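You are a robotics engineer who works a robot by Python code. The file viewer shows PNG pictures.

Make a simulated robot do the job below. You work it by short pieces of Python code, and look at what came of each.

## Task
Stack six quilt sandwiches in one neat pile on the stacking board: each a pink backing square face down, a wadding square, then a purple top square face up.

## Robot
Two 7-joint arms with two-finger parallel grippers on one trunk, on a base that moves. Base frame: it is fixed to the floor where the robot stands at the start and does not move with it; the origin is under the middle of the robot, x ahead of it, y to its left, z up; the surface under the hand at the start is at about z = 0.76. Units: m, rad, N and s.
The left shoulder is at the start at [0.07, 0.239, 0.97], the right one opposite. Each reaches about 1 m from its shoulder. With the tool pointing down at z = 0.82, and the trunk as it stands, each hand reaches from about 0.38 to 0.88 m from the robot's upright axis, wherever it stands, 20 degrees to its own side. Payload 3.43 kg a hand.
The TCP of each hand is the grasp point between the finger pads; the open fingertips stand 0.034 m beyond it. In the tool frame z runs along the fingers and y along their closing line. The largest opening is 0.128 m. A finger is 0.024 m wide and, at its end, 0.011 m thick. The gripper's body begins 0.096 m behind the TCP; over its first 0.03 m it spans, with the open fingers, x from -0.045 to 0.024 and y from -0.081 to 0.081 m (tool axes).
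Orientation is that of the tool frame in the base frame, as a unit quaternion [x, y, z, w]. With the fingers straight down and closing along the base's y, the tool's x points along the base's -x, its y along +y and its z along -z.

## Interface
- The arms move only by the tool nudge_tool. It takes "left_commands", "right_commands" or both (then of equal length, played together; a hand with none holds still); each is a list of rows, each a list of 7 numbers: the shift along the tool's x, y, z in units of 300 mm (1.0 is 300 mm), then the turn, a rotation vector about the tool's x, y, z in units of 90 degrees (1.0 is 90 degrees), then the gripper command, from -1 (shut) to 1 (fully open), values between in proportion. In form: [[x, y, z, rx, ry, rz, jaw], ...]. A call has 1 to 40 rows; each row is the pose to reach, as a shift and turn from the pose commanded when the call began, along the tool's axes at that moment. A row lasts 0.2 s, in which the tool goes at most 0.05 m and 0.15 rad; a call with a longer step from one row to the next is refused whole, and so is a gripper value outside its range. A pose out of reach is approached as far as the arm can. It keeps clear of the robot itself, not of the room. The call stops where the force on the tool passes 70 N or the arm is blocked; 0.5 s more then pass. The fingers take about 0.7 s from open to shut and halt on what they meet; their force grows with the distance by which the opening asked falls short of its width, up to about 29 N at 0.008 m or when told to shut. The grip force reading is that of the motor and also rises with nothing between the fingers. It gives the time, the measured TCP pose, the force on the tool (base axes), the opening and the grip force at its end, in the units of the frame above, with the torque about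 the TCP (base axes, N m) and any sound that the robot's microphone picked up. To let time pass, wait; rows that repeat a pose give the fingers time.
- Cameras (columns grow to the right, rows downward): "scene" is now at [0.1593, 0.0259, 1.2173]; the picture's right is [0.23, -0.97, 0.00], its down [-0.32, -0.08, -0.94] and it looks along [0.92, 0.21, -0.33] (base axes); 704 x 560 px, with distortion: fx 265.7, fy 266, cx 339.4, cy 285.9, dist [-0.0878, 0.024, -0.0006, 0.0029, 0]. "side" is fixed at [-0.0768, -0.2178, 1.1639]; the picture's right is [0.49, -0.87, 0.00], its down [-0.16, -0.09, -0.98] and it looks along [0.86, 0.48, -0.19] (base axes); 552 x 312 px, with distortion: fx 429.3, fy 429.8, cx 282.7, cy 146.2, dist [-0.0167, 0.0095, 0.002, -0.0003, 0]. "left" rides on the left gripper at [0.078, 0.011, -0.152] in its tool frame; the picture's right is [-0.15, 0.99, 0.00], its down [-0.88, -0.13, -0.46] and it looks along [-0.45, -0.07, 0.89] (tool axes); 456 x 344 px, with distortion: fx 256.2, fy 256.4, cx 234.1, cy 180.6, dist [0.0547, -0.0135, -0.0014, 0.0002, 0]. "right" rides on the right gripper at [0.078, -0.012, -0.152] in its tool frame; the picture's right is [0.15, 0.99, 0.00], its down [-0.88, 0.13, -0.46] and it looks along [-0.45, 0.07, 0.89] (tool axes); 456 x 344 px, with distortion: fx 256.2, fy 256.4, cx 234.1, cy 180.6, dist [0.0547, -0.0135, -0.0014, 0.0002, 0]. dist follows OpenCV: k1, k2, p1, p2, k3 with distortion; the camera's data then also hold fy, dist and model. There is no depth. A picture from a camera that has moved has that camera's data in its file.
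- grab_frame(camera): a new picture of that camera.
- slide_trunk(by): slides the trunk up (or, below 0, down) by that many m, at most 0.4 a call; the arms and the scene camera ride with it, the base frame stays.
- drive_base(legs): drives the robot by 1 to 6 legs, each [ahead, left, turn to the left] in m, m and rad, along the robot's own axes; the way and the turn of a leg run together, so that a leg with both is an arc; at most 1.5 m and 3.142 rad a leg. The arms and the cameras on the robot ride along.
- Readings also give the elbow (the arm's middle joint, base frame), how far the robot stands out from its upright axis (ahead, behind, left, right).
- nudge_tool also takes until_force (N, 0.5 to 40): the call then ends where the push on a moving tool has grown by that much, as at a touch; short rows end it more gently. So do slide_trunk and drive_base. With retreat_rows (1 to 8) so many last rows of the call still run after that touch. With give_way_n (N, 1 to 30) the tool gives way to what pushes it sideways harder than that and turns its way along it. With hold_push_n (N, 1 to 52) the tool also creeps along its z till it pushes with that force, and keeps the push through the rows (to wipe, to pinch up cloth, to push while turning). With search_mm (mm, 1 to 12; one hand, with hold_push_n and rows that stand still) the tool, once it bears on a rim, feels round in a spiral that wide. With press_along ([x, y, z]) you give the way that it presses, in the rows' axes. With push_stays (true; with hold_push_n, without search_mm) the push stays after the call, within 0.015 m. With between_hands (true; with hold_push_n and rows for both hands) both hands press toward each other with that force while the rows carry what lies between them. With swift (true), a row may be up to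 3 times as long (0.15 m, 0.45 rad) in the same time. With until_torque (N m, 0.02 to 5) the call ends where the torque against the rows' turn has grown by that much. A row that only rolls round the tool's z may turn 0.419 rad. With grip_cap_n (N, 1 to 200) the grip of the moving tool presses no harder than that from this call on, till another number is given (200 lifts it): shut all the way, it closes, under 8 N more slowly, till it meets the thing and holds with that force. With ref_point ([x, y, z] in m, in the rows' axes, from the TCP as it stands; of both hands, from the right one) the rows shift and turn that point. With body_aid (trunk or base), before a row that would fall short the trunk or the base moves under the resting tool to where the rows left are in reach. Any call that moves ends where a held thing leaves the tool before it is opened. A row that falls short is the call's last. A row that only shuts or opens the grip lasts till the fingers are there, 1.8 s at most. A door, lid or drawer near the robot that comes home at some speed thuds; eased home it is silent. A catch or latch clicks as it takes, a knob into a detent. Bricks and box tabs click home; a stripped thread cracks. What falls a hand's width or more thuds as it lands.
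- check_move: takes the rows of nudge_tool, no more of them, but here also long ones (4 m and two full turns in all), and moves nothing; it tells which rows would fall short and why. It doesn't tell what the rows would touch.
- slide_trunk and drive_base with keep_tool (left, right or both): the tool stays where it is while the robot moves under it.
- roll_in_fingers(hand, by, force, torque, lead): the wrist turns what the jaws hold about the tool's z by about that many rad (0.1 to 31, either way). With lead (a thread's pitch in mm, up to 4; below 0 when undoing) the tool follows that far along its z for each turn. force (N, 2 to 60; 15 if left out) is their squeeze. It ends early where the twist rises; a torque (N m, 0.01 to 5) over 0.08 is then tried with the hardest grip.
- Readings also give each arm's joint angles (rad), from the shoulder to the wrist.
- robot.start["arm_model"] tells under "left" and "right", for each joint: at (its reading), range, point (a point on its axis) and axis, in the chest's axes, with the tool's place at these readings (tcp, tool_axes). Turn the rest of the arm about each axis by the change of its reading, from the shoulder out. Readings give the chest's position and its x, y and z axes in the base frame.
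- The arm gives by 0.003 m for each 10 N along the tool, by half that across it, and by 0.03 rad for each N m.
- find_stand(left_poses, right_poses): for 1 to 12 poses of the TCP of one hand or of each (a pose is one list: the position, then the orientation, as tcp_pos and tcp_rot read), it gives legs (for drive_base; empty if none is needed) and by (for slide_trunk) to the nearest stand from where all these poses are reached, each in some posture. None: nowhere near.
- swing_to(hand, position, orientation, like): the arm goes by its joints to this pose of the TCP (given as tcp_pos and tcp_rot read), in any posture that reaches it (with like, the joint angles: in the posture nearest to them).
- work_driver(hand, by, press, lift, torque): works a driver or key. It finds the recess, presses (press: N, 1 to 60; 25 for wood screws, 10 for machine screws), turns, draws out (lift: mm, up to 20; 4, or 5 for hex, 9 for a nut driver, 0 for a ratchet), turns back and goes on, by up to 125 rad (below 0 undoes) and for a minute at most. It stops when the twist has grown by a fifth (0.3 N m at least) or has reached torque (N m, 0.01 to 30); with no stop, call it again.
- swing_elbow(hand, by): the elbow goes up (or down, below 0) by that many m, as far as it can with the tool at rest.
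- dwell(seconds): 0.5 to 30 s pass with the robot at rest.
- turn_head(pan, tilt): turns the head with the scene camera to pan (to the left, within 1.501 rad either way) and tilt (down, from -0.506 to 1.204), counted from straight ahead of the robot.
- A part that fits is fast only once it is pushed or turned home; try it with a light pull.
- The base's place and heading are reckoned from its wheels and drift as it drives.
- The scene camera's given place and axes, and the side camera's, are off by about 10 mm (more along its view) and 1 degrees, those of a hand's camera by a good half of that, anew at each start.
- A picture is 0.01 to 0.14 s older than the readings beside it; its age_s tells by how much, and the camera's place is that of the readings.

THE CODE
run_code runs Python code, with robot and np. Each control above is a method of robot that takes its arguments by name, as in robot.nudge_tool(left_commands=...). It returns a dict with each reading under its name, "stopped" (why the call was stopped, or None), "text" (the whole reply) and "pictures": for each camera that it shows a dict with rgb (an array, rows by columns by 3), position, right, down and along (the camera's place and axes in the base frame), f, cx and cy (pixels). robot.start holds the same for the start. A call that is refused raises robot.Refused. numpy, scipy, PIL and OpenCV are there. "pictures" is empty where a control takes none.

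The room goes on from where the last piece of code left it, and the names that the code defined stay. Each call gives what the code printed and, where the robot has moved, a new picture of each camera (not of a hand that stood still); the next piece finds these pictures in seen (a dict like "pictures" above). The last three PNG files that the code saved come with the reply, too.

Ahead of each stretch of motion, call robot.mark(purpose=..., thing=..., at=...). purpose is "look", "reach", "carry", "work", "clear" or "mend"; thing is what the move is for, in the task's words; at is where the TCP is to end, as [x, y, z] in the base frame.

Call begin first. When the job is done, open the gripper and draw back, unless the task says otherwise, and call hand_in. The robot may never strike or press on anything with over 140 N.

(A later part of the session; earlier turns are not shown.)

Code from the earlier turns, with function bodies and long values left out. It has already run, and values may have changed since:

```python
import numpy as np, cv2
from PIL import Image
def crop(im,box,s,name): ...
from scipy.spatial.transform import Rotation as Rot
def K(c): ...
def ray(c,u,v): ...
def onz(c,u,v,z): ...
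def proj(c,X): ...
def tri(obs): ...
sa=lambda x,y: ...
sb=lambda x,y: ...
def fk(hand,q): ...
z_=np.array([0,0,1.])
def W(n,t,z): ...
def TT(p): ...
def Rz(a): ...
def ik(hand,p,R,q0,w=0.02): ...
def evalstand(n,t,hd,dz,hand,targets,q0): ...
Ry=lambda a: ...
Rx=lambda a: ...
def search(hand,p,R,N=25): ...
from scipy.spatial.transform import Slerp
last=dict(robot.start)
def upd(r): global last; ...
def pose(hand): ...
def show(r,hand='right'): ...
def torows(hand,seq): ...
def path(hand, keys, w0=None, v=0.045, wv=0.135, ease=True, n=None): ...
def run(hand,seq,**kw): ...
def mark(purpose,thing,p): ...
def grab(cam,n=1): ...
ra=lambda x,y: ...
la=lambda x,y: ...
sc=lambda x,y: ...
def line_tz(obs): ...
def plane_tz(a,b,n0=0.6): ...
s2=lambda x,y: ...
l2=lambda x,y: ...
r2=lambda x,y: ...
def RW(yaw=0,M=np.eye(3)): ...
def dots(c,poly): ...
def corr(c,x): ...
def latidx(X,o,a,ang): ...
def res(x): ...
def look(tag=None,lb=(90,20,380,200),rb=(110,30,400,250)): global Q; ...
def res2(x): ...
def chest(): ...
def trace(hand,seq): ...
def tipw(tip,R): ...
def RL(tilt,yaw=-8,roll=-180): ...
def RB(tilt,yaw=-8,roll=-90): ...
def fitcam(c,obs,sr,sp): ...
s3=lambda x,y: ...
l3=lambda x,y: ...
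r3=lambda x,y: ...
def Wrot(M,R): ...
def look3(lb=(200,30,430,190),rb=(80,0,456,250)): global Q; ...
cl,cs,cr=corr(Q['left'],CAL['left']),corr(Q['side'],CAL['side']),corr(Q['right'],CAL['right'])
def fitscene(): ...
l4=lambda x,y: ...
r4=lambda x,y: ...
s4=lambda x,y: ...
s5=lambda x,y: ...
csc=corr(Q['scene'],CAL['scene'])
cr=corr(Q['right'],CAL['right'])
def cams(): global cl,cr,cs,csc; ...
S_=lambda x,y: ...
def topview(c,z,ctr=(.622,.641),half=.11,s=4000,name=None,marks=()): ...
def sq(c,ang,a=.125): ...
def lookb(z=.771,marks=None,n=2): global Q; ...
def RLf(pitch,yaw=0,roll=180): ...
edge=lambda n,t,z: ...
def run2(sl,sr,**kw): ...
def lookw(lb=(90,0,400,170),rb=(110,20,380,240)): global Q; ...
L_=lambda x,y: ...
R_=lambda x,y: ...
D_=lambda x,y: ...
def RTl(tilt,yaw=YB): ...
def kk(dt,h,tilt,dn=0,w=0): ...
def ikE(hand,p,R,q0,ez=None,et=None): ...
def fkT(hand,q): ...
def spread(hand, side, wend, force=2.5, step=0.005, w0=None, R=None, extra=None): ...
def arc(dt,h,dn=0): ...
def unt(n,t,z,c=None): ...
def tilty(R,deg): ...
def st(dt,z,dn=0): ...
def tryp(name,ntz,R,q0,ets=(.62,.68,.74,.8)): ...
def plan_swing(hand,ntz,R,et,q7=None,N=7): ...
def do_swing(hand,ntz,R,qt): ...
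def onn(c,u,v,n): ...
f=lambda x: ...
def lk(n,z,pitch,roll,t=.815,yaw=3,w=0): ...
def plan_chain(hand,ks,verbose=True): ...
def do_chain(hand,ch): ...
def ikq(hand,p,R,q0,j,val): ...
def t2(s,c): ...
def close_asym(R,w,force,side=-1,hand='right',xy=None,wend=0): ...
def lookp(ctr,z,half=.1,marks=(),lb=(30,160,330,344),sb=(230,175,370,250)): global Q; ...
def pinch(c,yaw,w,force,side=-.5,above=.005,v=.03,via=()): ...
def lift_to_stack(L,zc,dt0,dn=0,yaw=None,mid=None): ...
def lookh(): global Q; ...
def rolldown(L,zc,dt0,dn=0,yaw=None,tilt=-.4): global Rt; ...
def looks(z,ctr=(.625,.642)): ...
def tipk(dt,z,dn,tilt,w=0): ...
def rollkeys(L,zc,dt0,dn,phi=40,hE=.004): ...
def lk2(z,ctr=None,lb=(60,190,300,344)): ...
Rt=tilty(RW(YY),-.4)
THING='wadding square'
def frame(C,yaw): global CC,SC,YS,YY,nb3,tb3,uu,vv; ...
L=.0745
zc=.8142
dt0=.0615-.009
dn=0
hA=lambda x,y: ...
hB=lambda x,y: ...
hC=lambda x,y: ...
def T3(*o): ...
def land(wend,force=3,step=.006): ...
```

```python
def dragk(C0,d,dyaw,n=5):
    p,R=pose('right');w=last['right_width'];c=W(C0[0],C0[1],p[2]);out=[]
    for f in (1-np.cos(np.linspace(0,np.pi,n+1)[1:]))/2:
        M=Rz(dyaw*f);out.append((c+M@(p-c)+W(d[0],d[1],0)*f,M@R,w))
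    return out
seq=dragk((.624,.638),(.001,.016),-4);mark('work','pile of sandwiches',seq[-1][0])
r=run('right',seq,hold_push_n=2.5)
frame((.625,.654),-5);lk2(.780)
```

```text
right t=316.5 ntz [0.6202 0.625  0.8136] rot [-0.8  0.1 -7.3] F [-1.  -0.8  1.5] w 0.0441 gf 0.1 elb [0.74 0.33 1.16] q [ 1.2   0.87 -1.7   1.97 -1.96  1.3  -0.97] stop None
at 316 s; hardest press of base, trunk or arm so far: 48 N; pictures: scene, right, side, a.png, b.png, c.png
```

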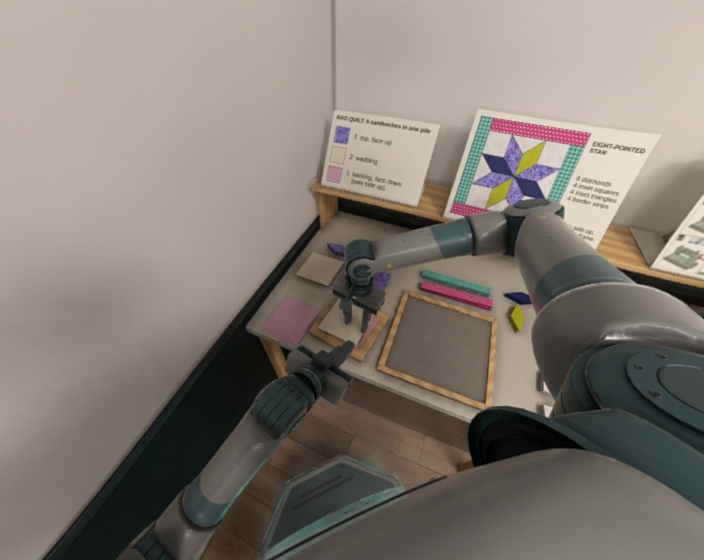

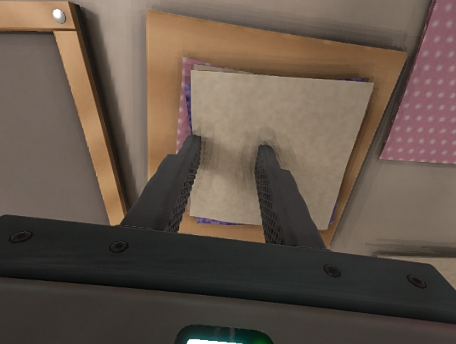

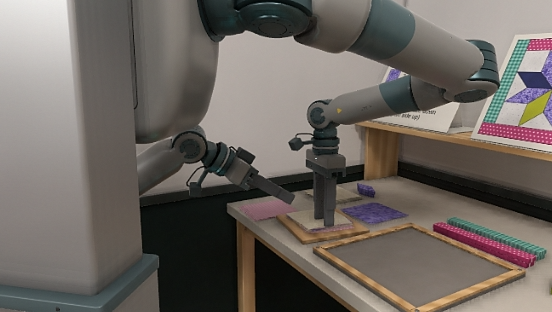

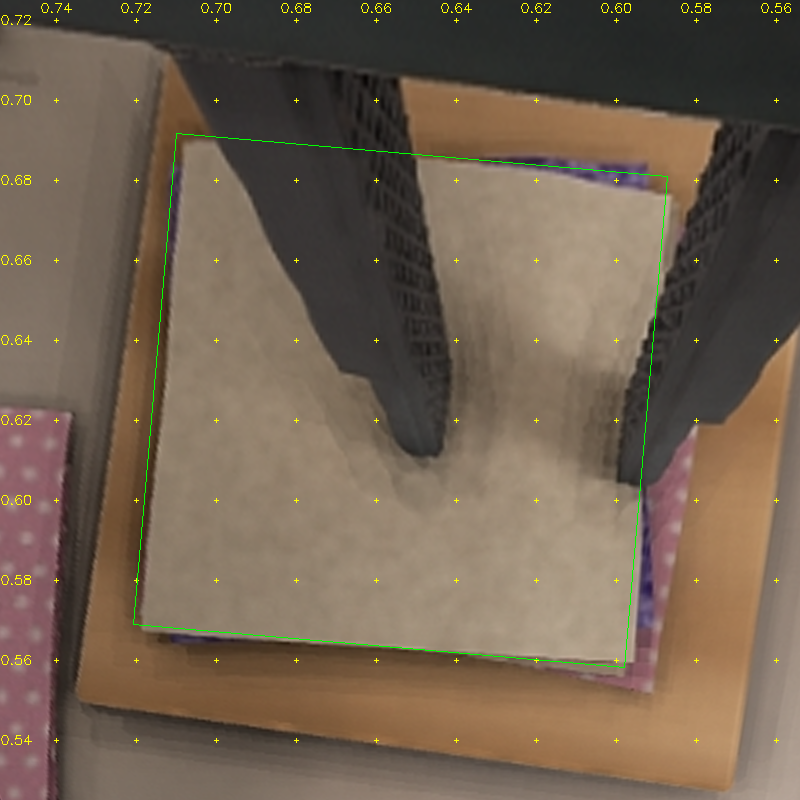

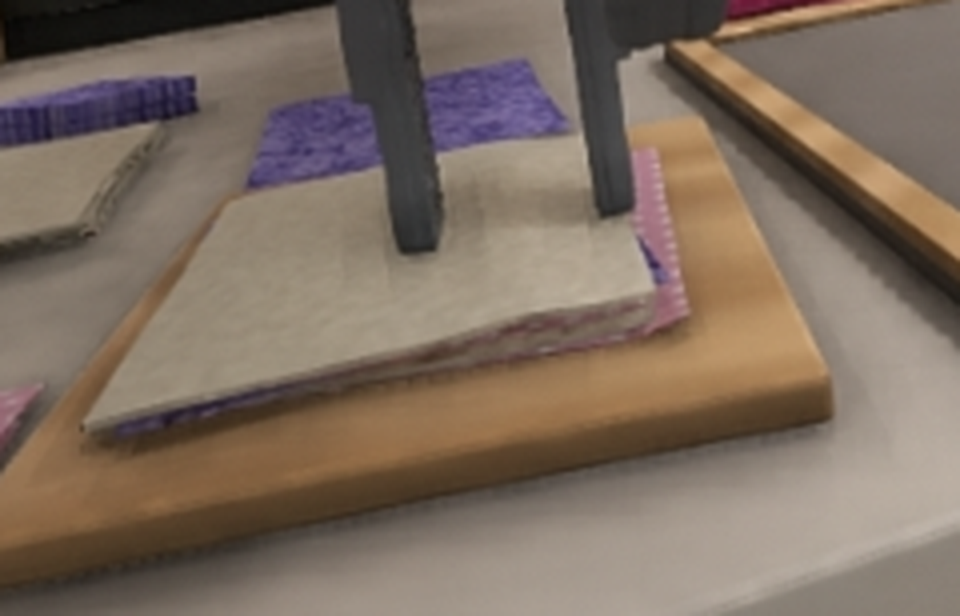

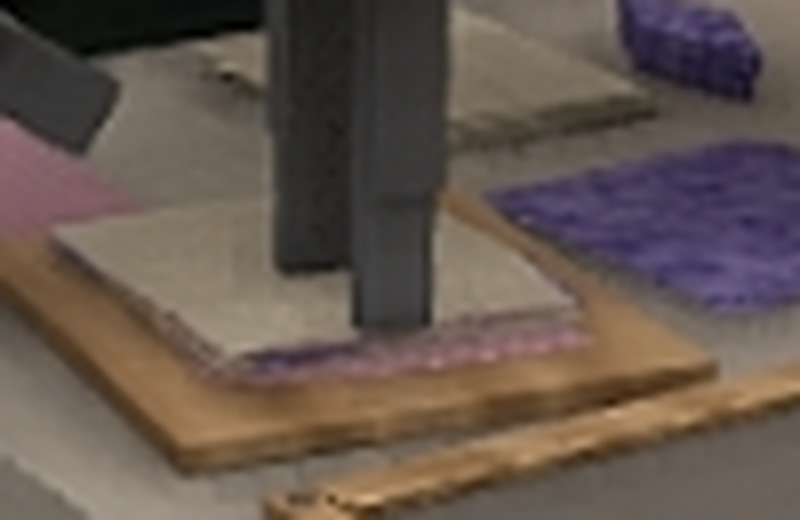

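```python
THING='purple top square'
p,R=pose('right');e=W(.80,.629,.845)
mark('reach',THING,W(.80,.629,.798))
r=run('right',path('right',[(p+z_*.022,R,.044),(W(.70,.627,.852),RW(-3),.042),(e,RW(1.5),.042)],v=.035));lookp((.80,.655),.765,lb=(0,170,300,344))
```

```text
right t=318.4 ntz [0.8    0.6261 0.8447] rot [ 0.4 -0.1  1.3] F [ 0.1 -0.2 -1.2] w 0.0423 gf 0.1 elb [0.75 0.31 1.19] q [ 1.28  0.94 -1.63  1.55 -1.74  1.27 -1.65] stop None
at 318 s; hardest press of base, trunk or arm so far: 48 N; pictures: scene, right, side, a.png, b.png, c.png
```

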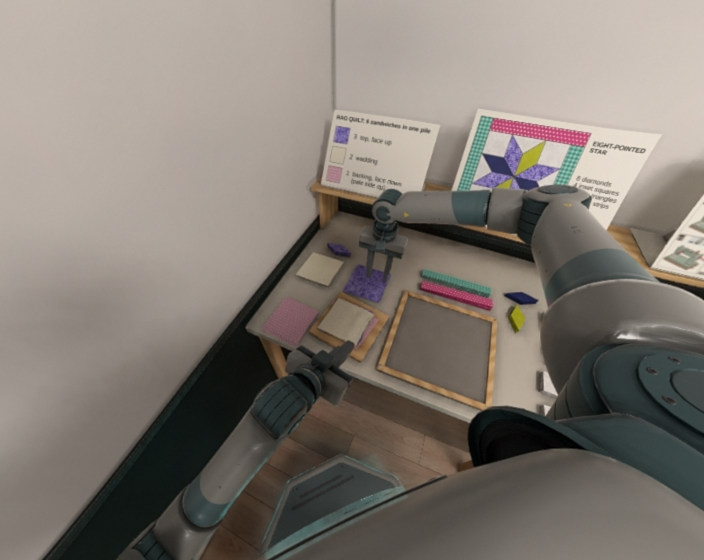

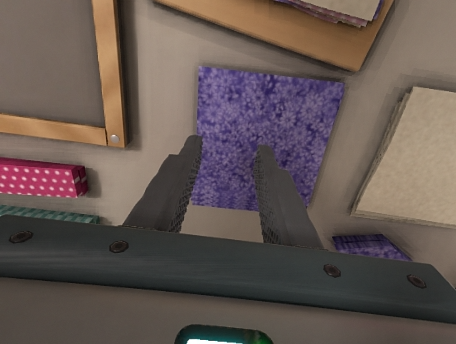

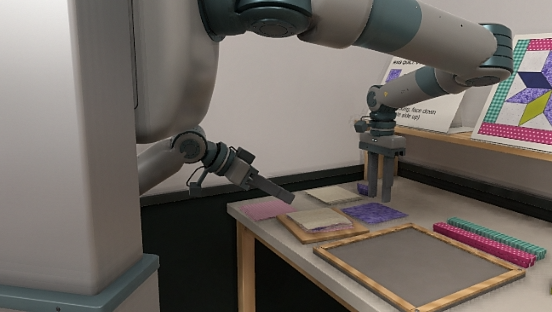

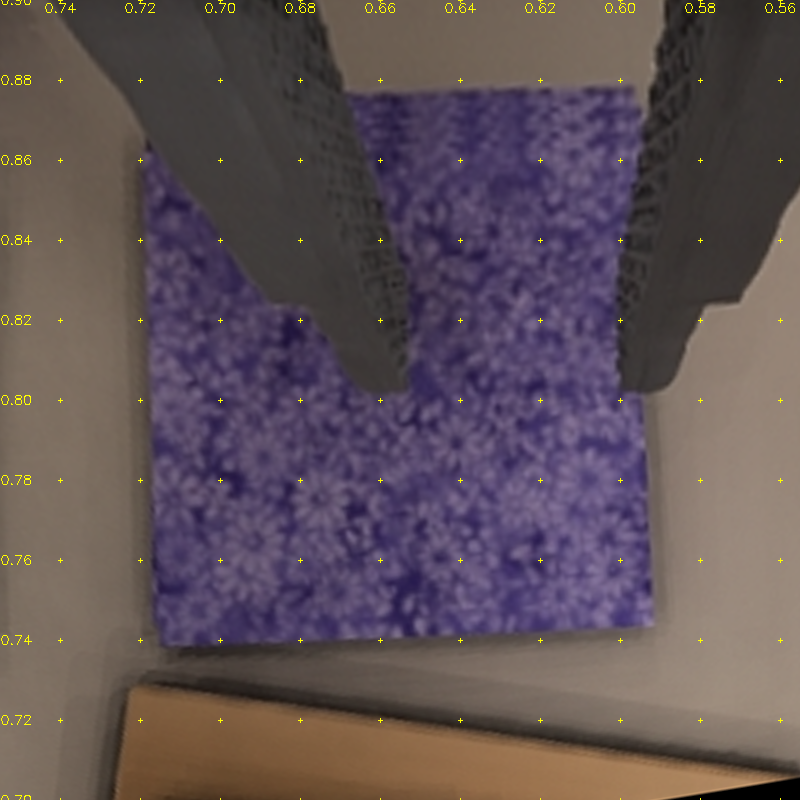

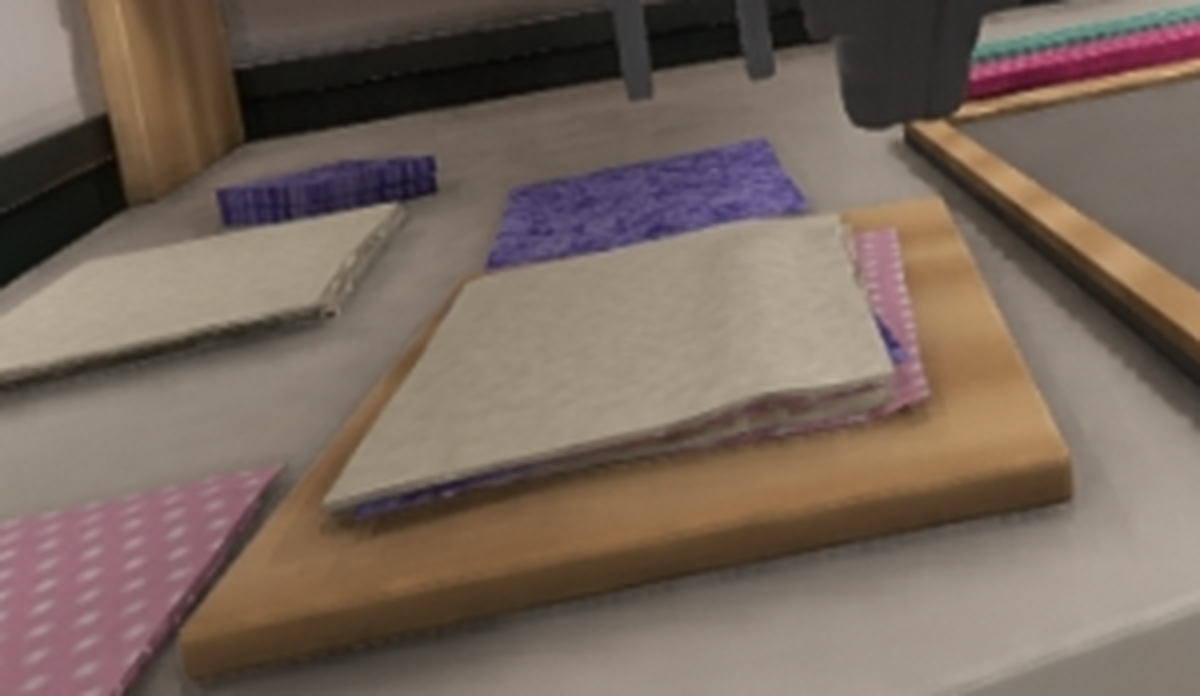

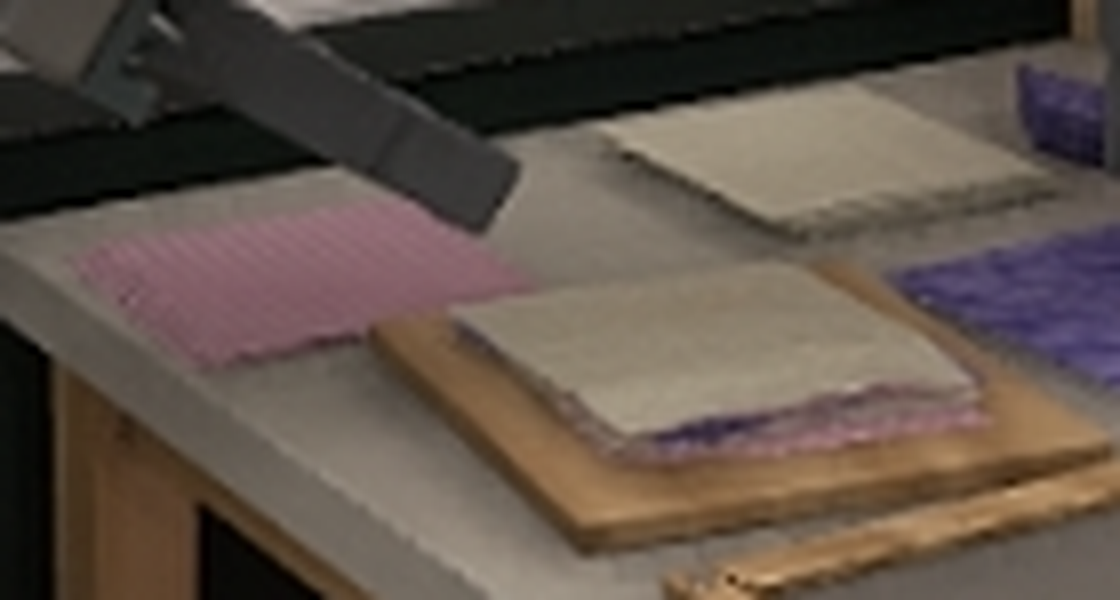

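```python
r=pinch((.8036,.629,.798),2.3,.042,3.2,side=-.5)
lookp((.80,.655),.765,lb=(0,170,300,344))
```

```text
right t=319.5 ntz [0.803  0.6305 0.8043] rot [-0.3  0.   2.3] F [-0.1 -1.   0.2] w 0.0423 gf 0.1 elb [0.74 0.32 1.17] q [ 1.24  0.89 -1.67  1.46 -1.75  1.2  -1.69] stop None
right t=320.7 ntz [0.803  0.6304 0.8001] rot [-0.1 -0.   2.3] F [-1.2  1.3  0.7] w 0.0423 gf 0.1 elb [0.74 0.32 1.17] q [ 1.23  0.89 -1.67  1.45 -1.75  1.19 -1.7 ] stop stopped in row 1 (right hand): the force on the tool changed by as much as was asked; the commanded pose now lies on the row's line, as far along as the tool got
right t=323.1 ntz [0.8022 0.6383 0.7981] rot [-0.1 -0.   2.3] F [-0.3 -1.   2.6] w 0.0022 gf 29.3 elb [0.74 0.33 1.16] q [ 1.23  0.87 -1.67  1.43 -1.75  1.19 -1.7 ] stop None
at 323 s; hardest press of base, trunk or arm so far: 48 N; pictures: scene, right, side, a.png, b.png, c.png
```

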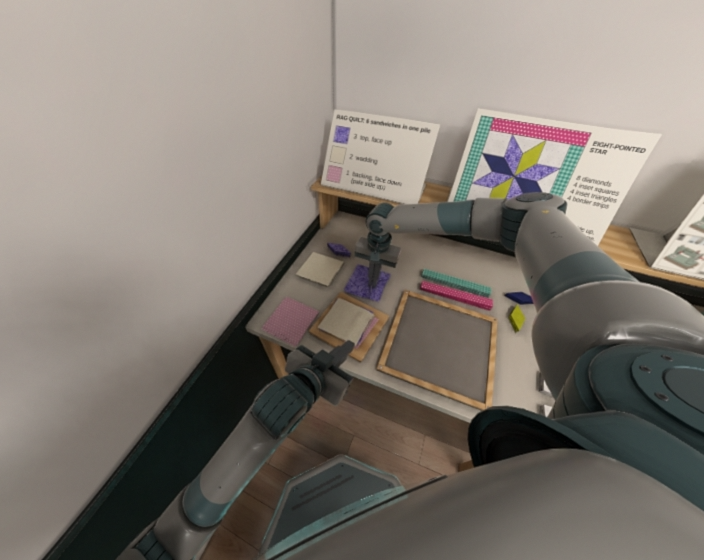

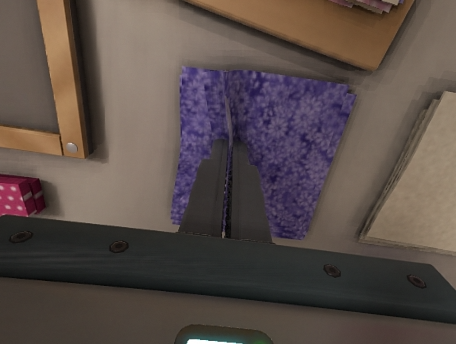

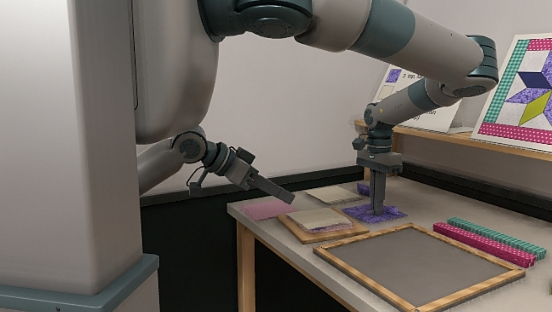

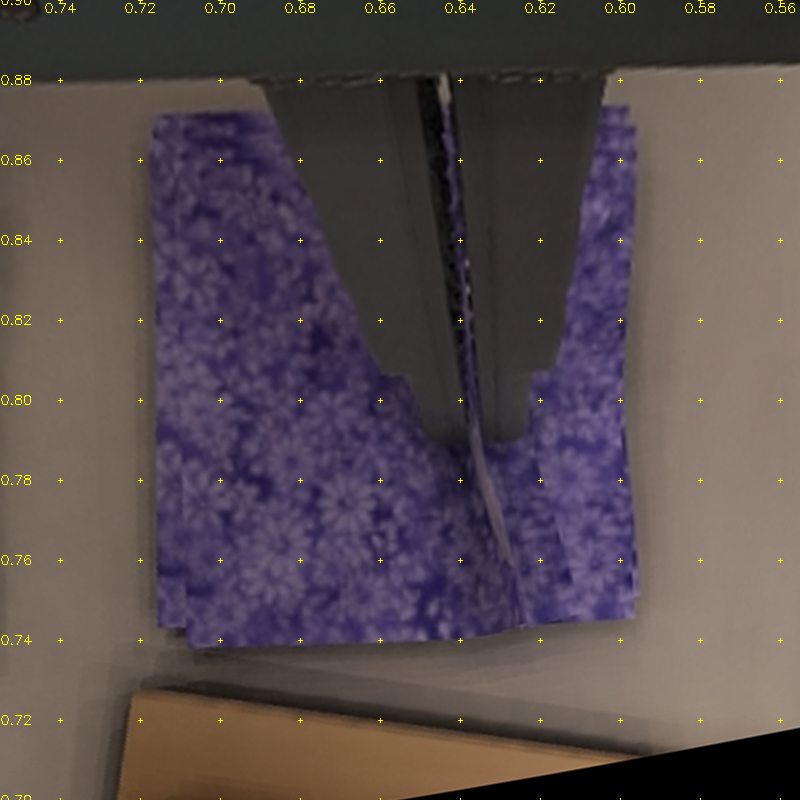

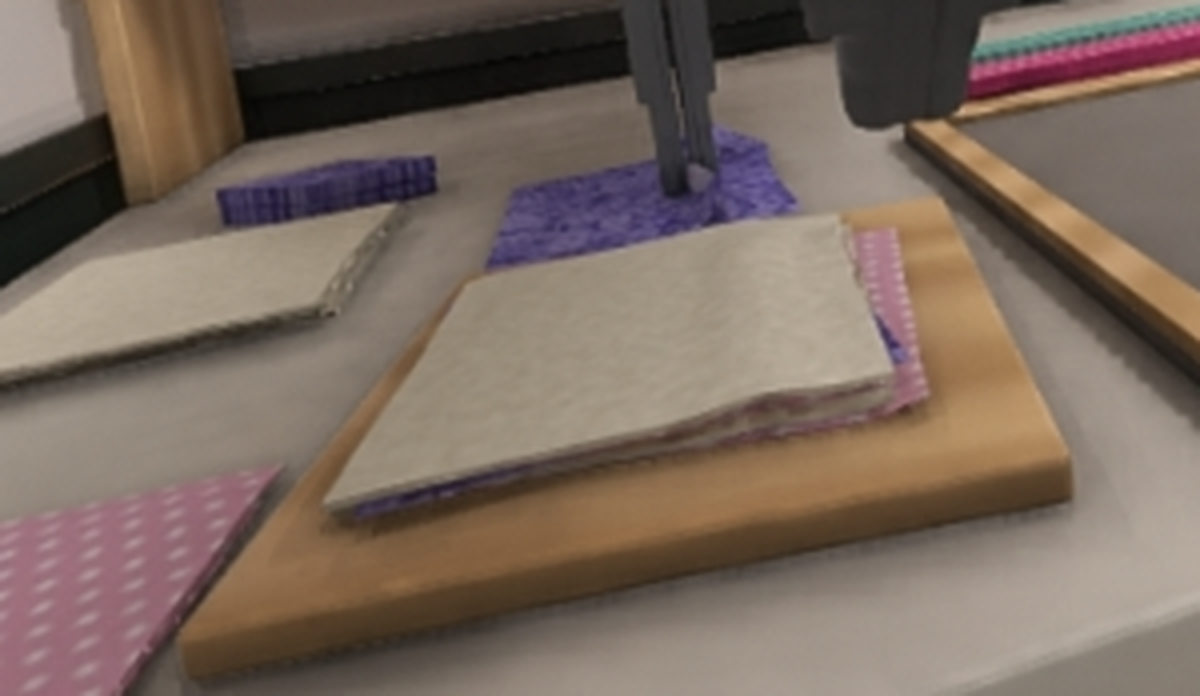

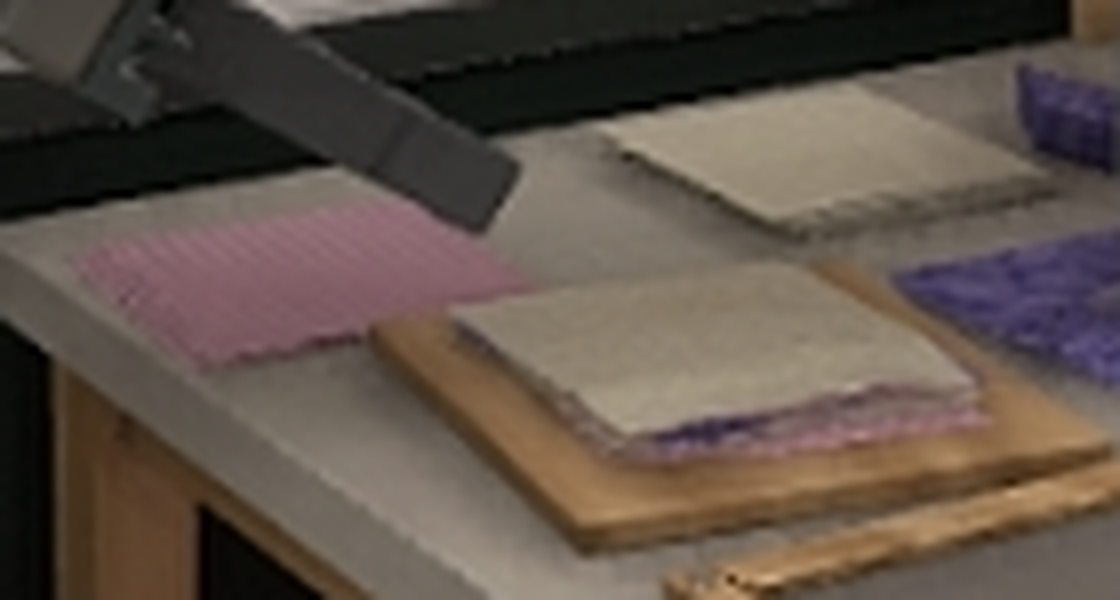

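```python
def lift_to_stack(L,zc,dt0,dn=0,yaw=None,f=.18):
    p0,Rq=pose('right');T=TT(p0);R=RW(YY if yaw is None else yaw);top=max(zc+L+.019,T[2]+L+.012)
    y=Rq[:,1];ks=[(p0+y*.005+z_*.03,Rq,0),(p0+y*.018+z_*(L*.92),Rq,0)]
    e=st(dt0,zc+L+.013,dn);a=p0+y*.018
    S=Slerp([0,1],Rot.from_matrix([Rq,R]))
    m1=a+(e-a)*f;m1[2]=top-.003;m2=a+(e-a)*.6;m2[2]=top
    mark('carry',THING,st(dt0-L,zc,dn))
    return run('right',path('right',ks+[(m1,S(f).as_matrix(),0),(m2,S(.65).as_matrix(),0),(e,R,0)],w0=0,v=.028))
frame((.6235,.652),-5.5)
L=.0735;zc=.8152;dt0=.0615-.0115;dn=0
r=lift_to_stack(L,zc,dt0+.001,dn,YY);lookh()
```

```text
right t=325.9 ntz [0.6294 0.703  0.9026] rot [ 0.4  0.2 -5.6] F [ 0.6  0.8 -0.3] w 0.0024 gf 28.7 elb [0.74 0.39 1.2 ] q [ 1.35  0.76 -1.62  1.87 -1.78  1.42 -1.03] stop None
at 326 s; hardest press of base, trunk or arm so far: 48 N; pictures: scene, right, side, a.png, b.png, c.png
```

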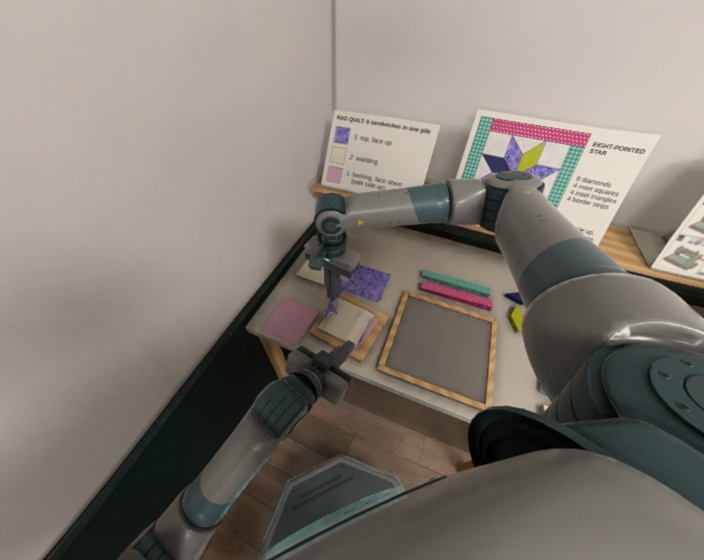

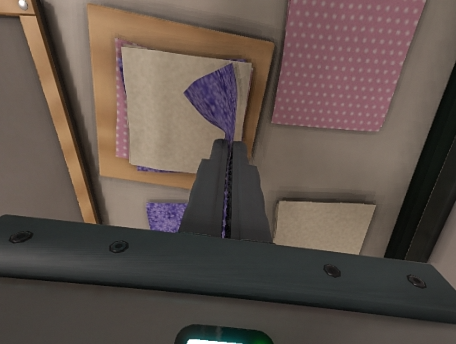

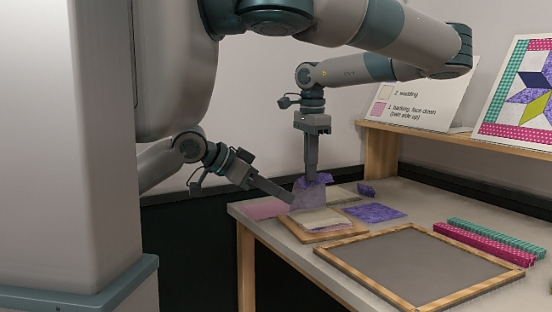

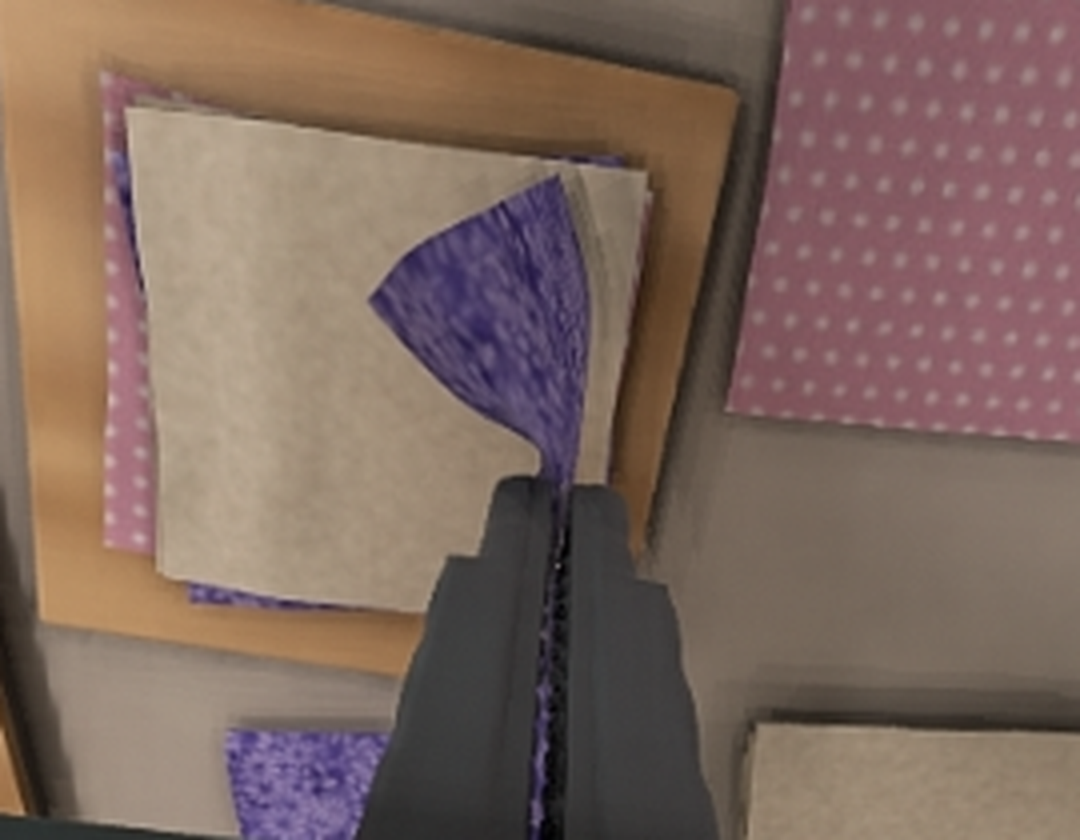

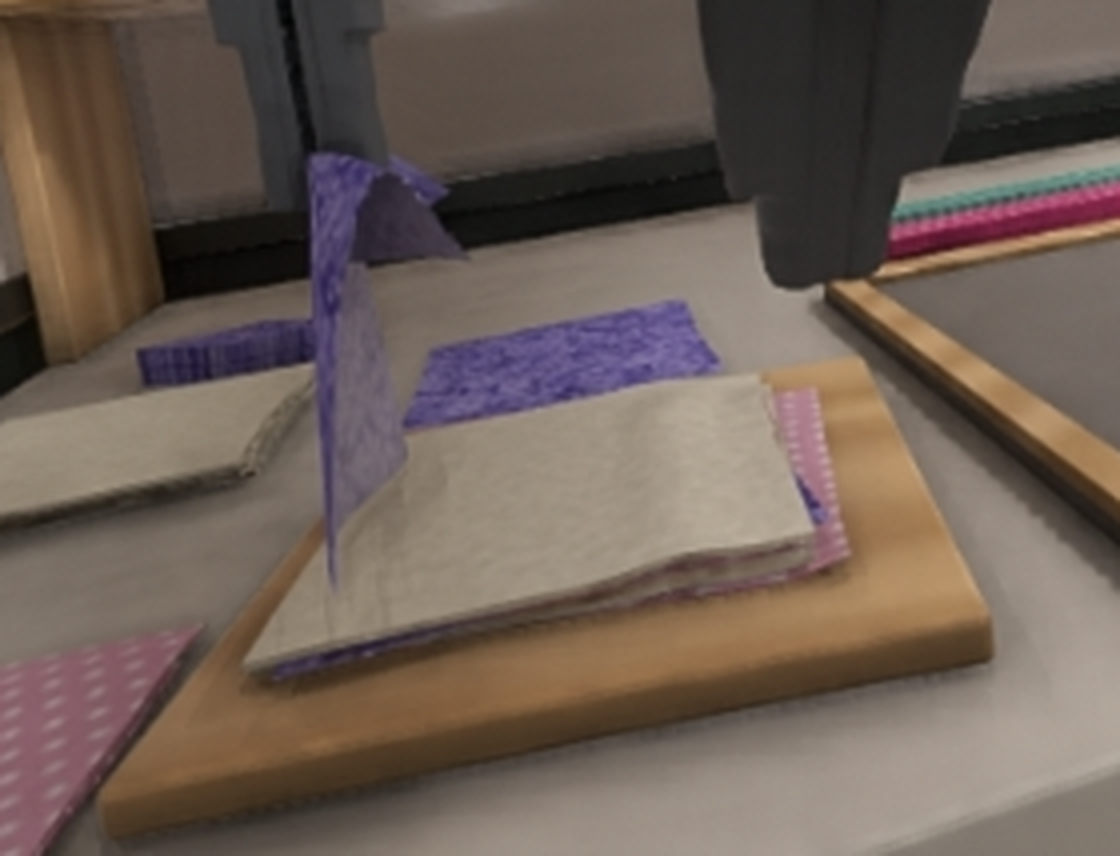

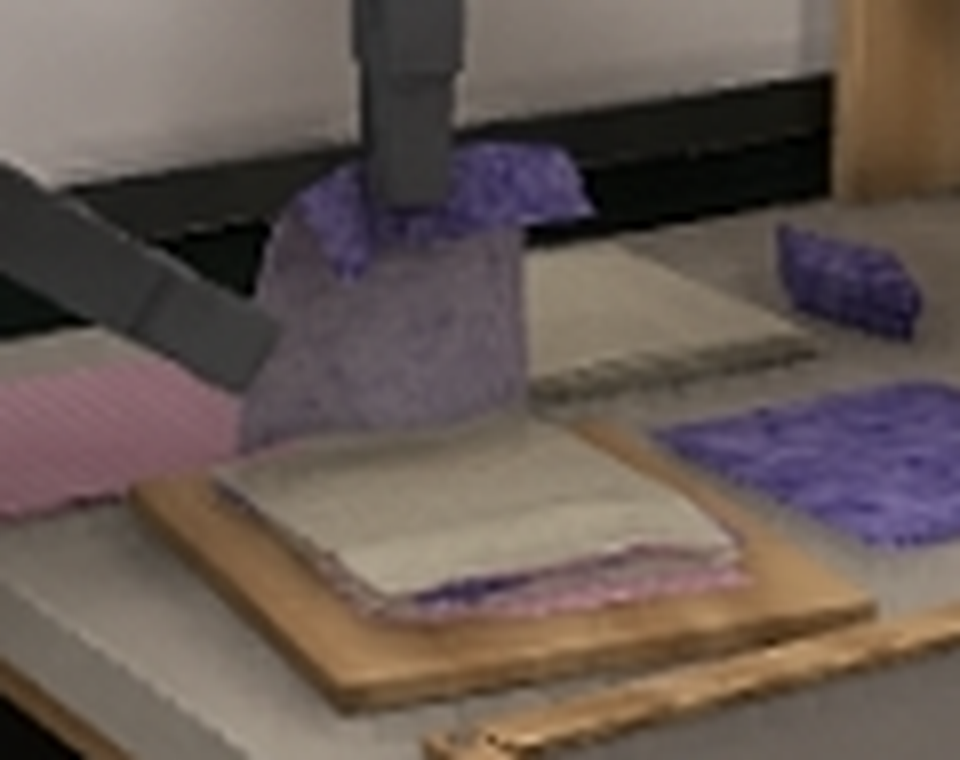

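```python
T3(hA(558,175),hB(334,590));T3(hA(558,175),hB(334,590),hC(240,452));T3(hB(407,458),hC(527,402))
print('wad');T3(hA(646,171),hB(244,665));T3(hA(128,108),hB(815,533))
print(sq(CC,YY,.123))
for f in [onn]:
    print(onn(*hB(407,458),.688), onn(*hB(345,520),.629))
```

```text
[0.5682 0.7006 0.7897] [0.0003, 0.0003]
[0.5673 0.7008 0.7911] [0.001, 0.0009, 0.0012]
[0.6818 0.707  0.7817] [0.0044, 0.0044]
wad
[0.5673 0.7212 0.7787] [0.0006, 0.0006]
[0.559  0.5965 0.7785] [0.0024, 0.0024]
[[0.6906 0.7073]
 [0.6788 0.5849]
 [0.5564 0.5967]
 [0.5682 0.7191]]
[0.688  0.7076 0.7751] [0.629  0.7132 0.7815]
at 326 s; hardest press of base, trunk or arm so far: 48 N; pictures: none, as the robot has not moved
```

```python
Q={k:grab(k,6) for k in ['right','left','side','scene']};cams()
Image.fromarray(Q['left']['rgb']).rotate(180).crop((70,160,160,300)).resize((720,1120),Image.BICUBIC).save('b.png')
crop(Q['side']['rgb'],(280,170,345,225),16,'c.png');crop(Q['scene']['rgb'],(310,285,360,335),18,'a.png')
for X in [(.69,.707,.78),(.688,.697,.79),(.629,.703,.793),(.568,.7007,.79)]:
    u=proj(cl,W(*X))[0];v=proj(cs,W(*X))[0];s=proj(csc,W(*X))[0]
    print(X,((455-u[0]-70+.5)*8).round(),((343-u[1]-160+.5)*8).round(),'side',((v-[280,170]+.5)*16).round(),'scene',((s-[310,285]+.5)*18).round())
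```

```text
(0.69, 0.707, 0.78) 415.0 642.0 side [771. 591.] scene [539. 262.]
(0.688, 0.697, 0.79) 466.0 575.0 side [794. 553.] scene [585. 254.]
(0.629, 0.703, 0.793) 354.0 703.0 side [481. 588.] scene [413. 482.]
(0.568, 0.7007, 0.79) 269.0 938.0 side [170. 675.] scene [267. 776.]
at 326 s; hardest press of base, trunk or arm so far: 48 N; pictures: b.png, c.png, a.png
```

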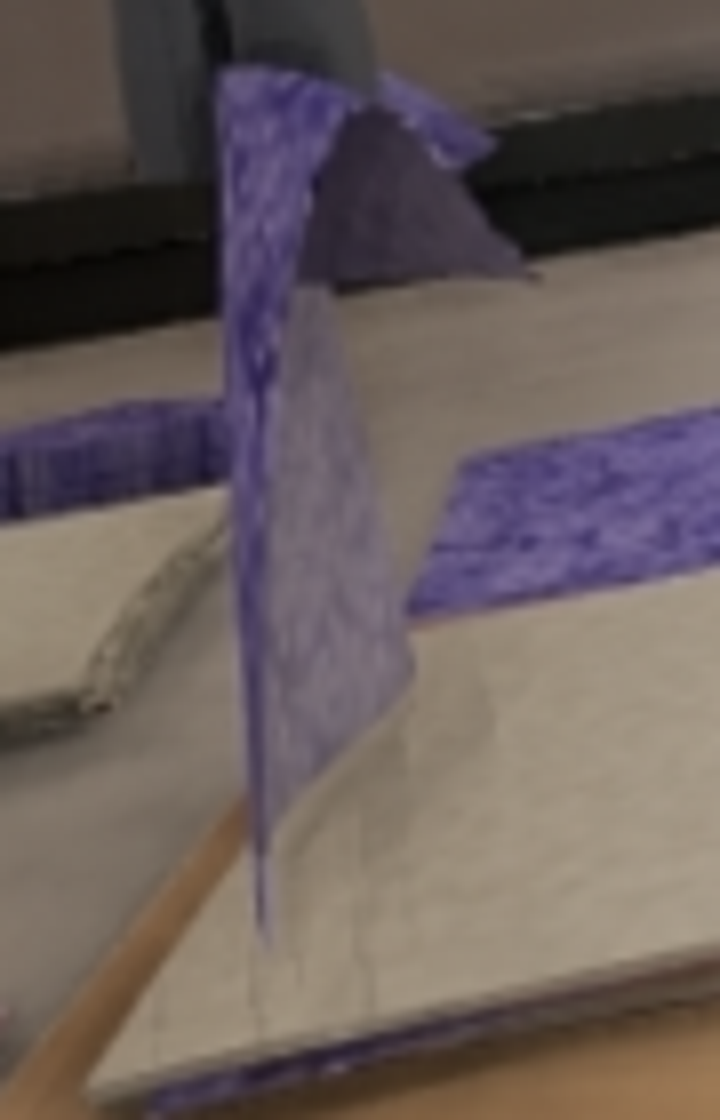

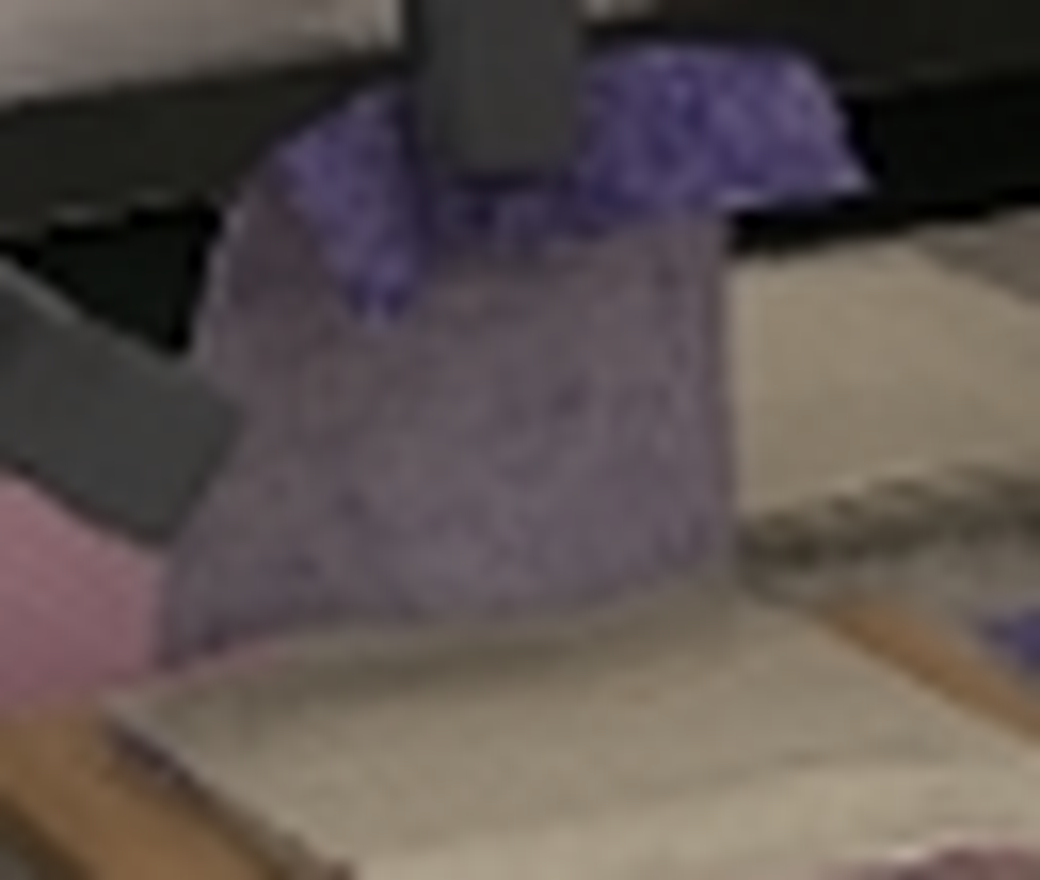

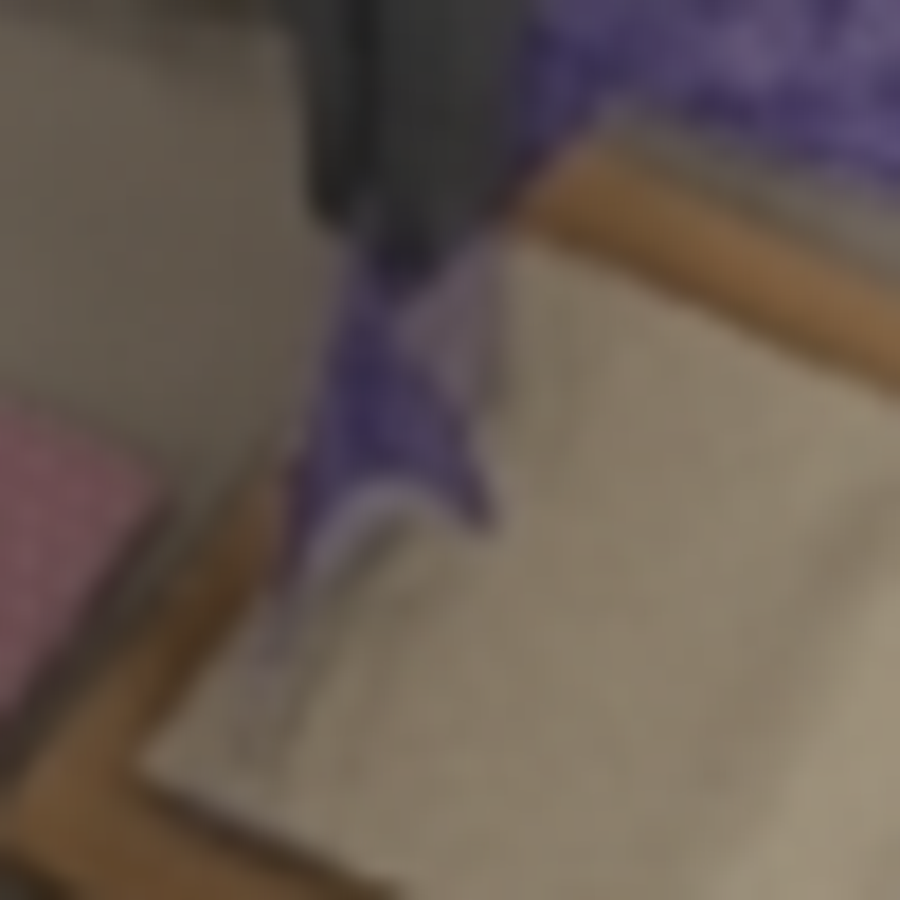

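```python
def tk(dt,z,dn,tilt,dy=0,w=0):
    R=RTl(tilt,YY+dy);return (tipw(CC+vv*dt+uu*dn+z_*z,R),R,w)
def rolldown2(L,zc,dt0,dn=0,tw=0,phi=22,v=.013):
    global Rt
    Rt=tilty(RW(YY),-.4);zs=zc-.034
    ks=[(0,L+.007,0,1),(-.001,L+.001,0,1),(.08*L,.94*L,0,1),(.30*L,.86*L,.12,.8),(.58*L,.66*L,.45,.4),(.84*L,.43*L,.8,0),(.97*L,.26*L,1,0),(L,.015,1,0),(L,.009,.75,0),(L,.006,0,0)]
    return run('right',path('right',[tk(dt0-x,zs+h,dn,phi*f,tw*g) for x,h,f,g in ks],w0=0,v=v))
r=rolldown2(L,zc,dt0,dn,tw=-5);lk2(.781)
```

```text
right t=329.2 ntz [0.6202 0.6269 0.821 ] rot [-0.3 -0.2 -5.4] F [-0.1 -0.2  0. ] w 0.0024 gf 28.6 elb [0.74 0.33 1.16] q [ 1.23  0.87 -1.72  1.98 -1.95  1.3  -0.99] stop None
at 329 s; hardest press of base, trunk or arm so far: 48 N; pictures: scene, right, side, a.png, b.png, c.png
```

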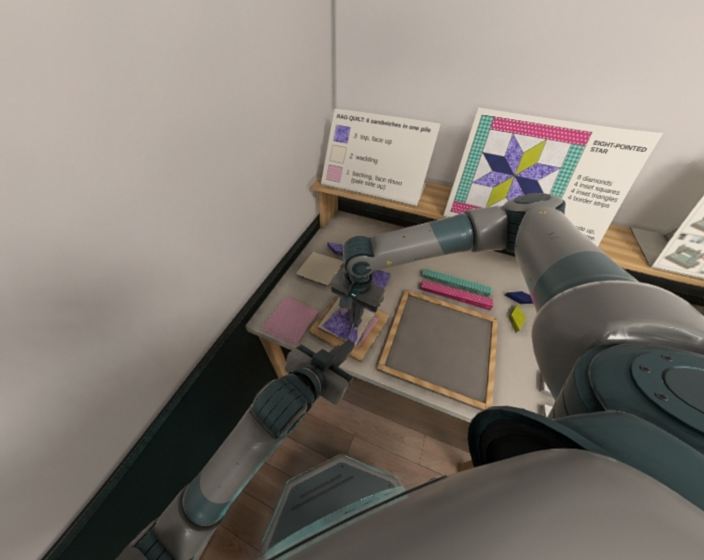

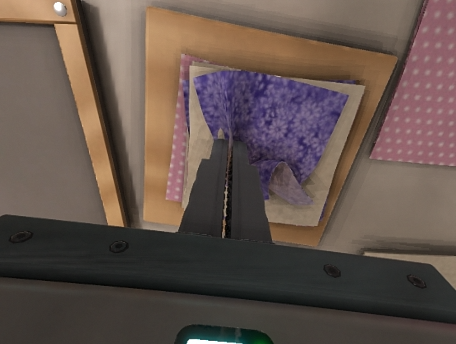

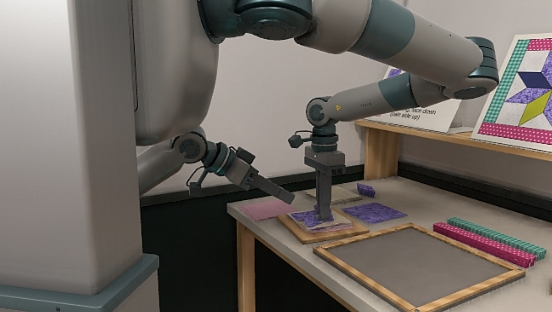

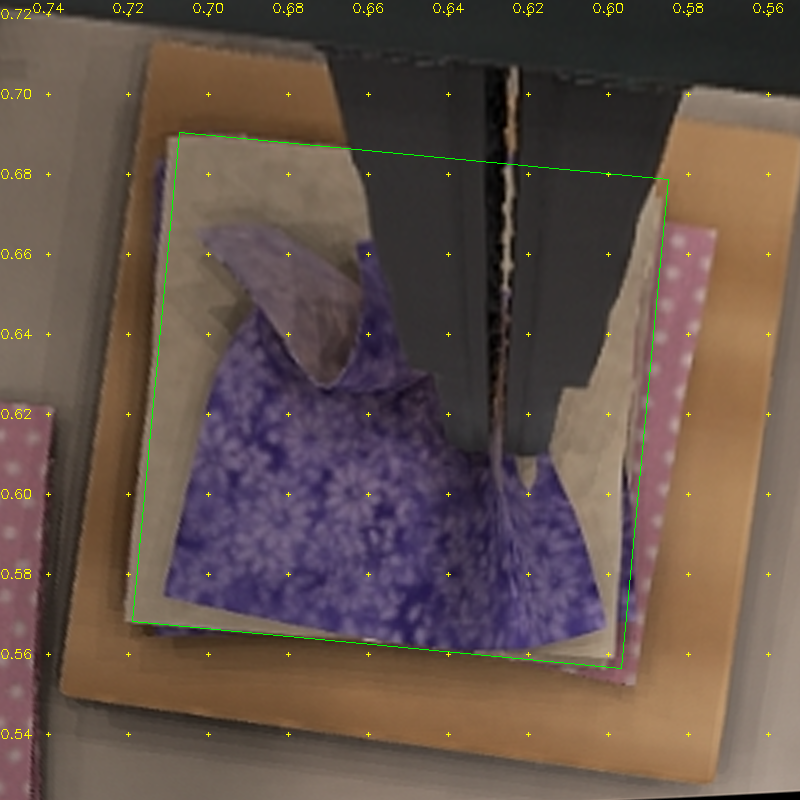

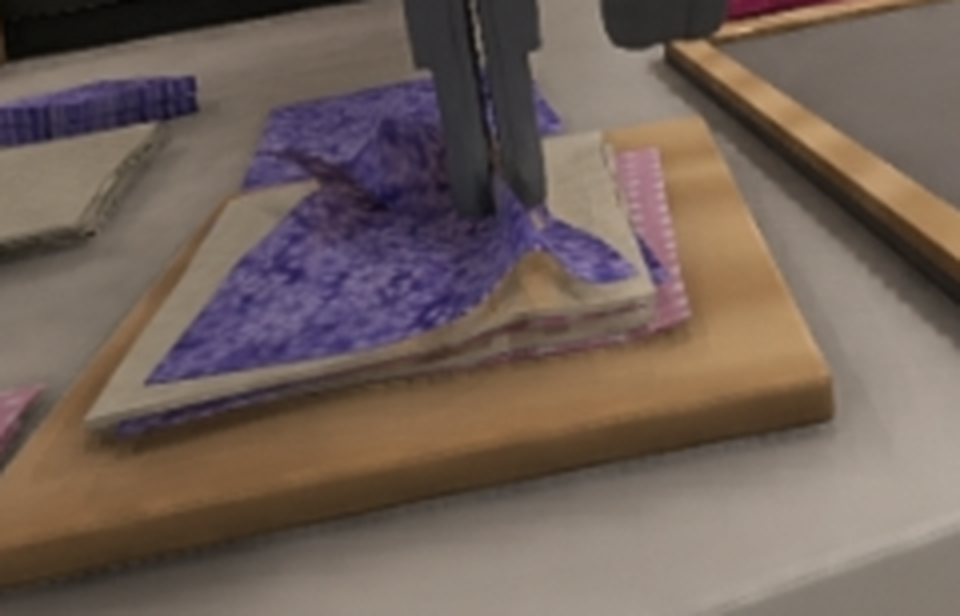

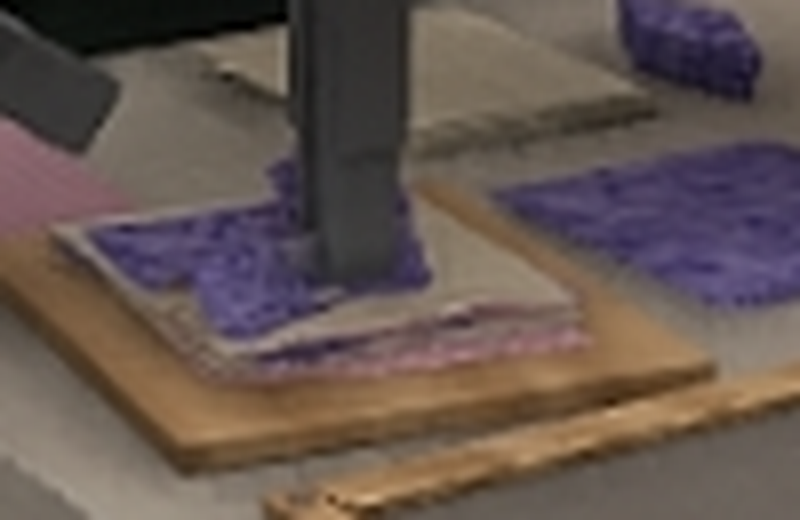

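```python
Q={k:grab(k,6) for k in ['right','left','side','scene']};cams()
crop(Q['scene']['rgb'],(315,295,385,350),15,'a.png')
Image.fromarray(Q['left']['rgb']).rotate(180).crop((100,200,230,290)).resize((1300,900),Image.BICUBIC).save('b.png')
crop(Q['right']['rgb'],(220,110,350,235),8,'c.png')
```

```text
at 329 s; hardest press of base, trunk or arm so far: 48 N; pictures: a.png, b.png, c.png
```

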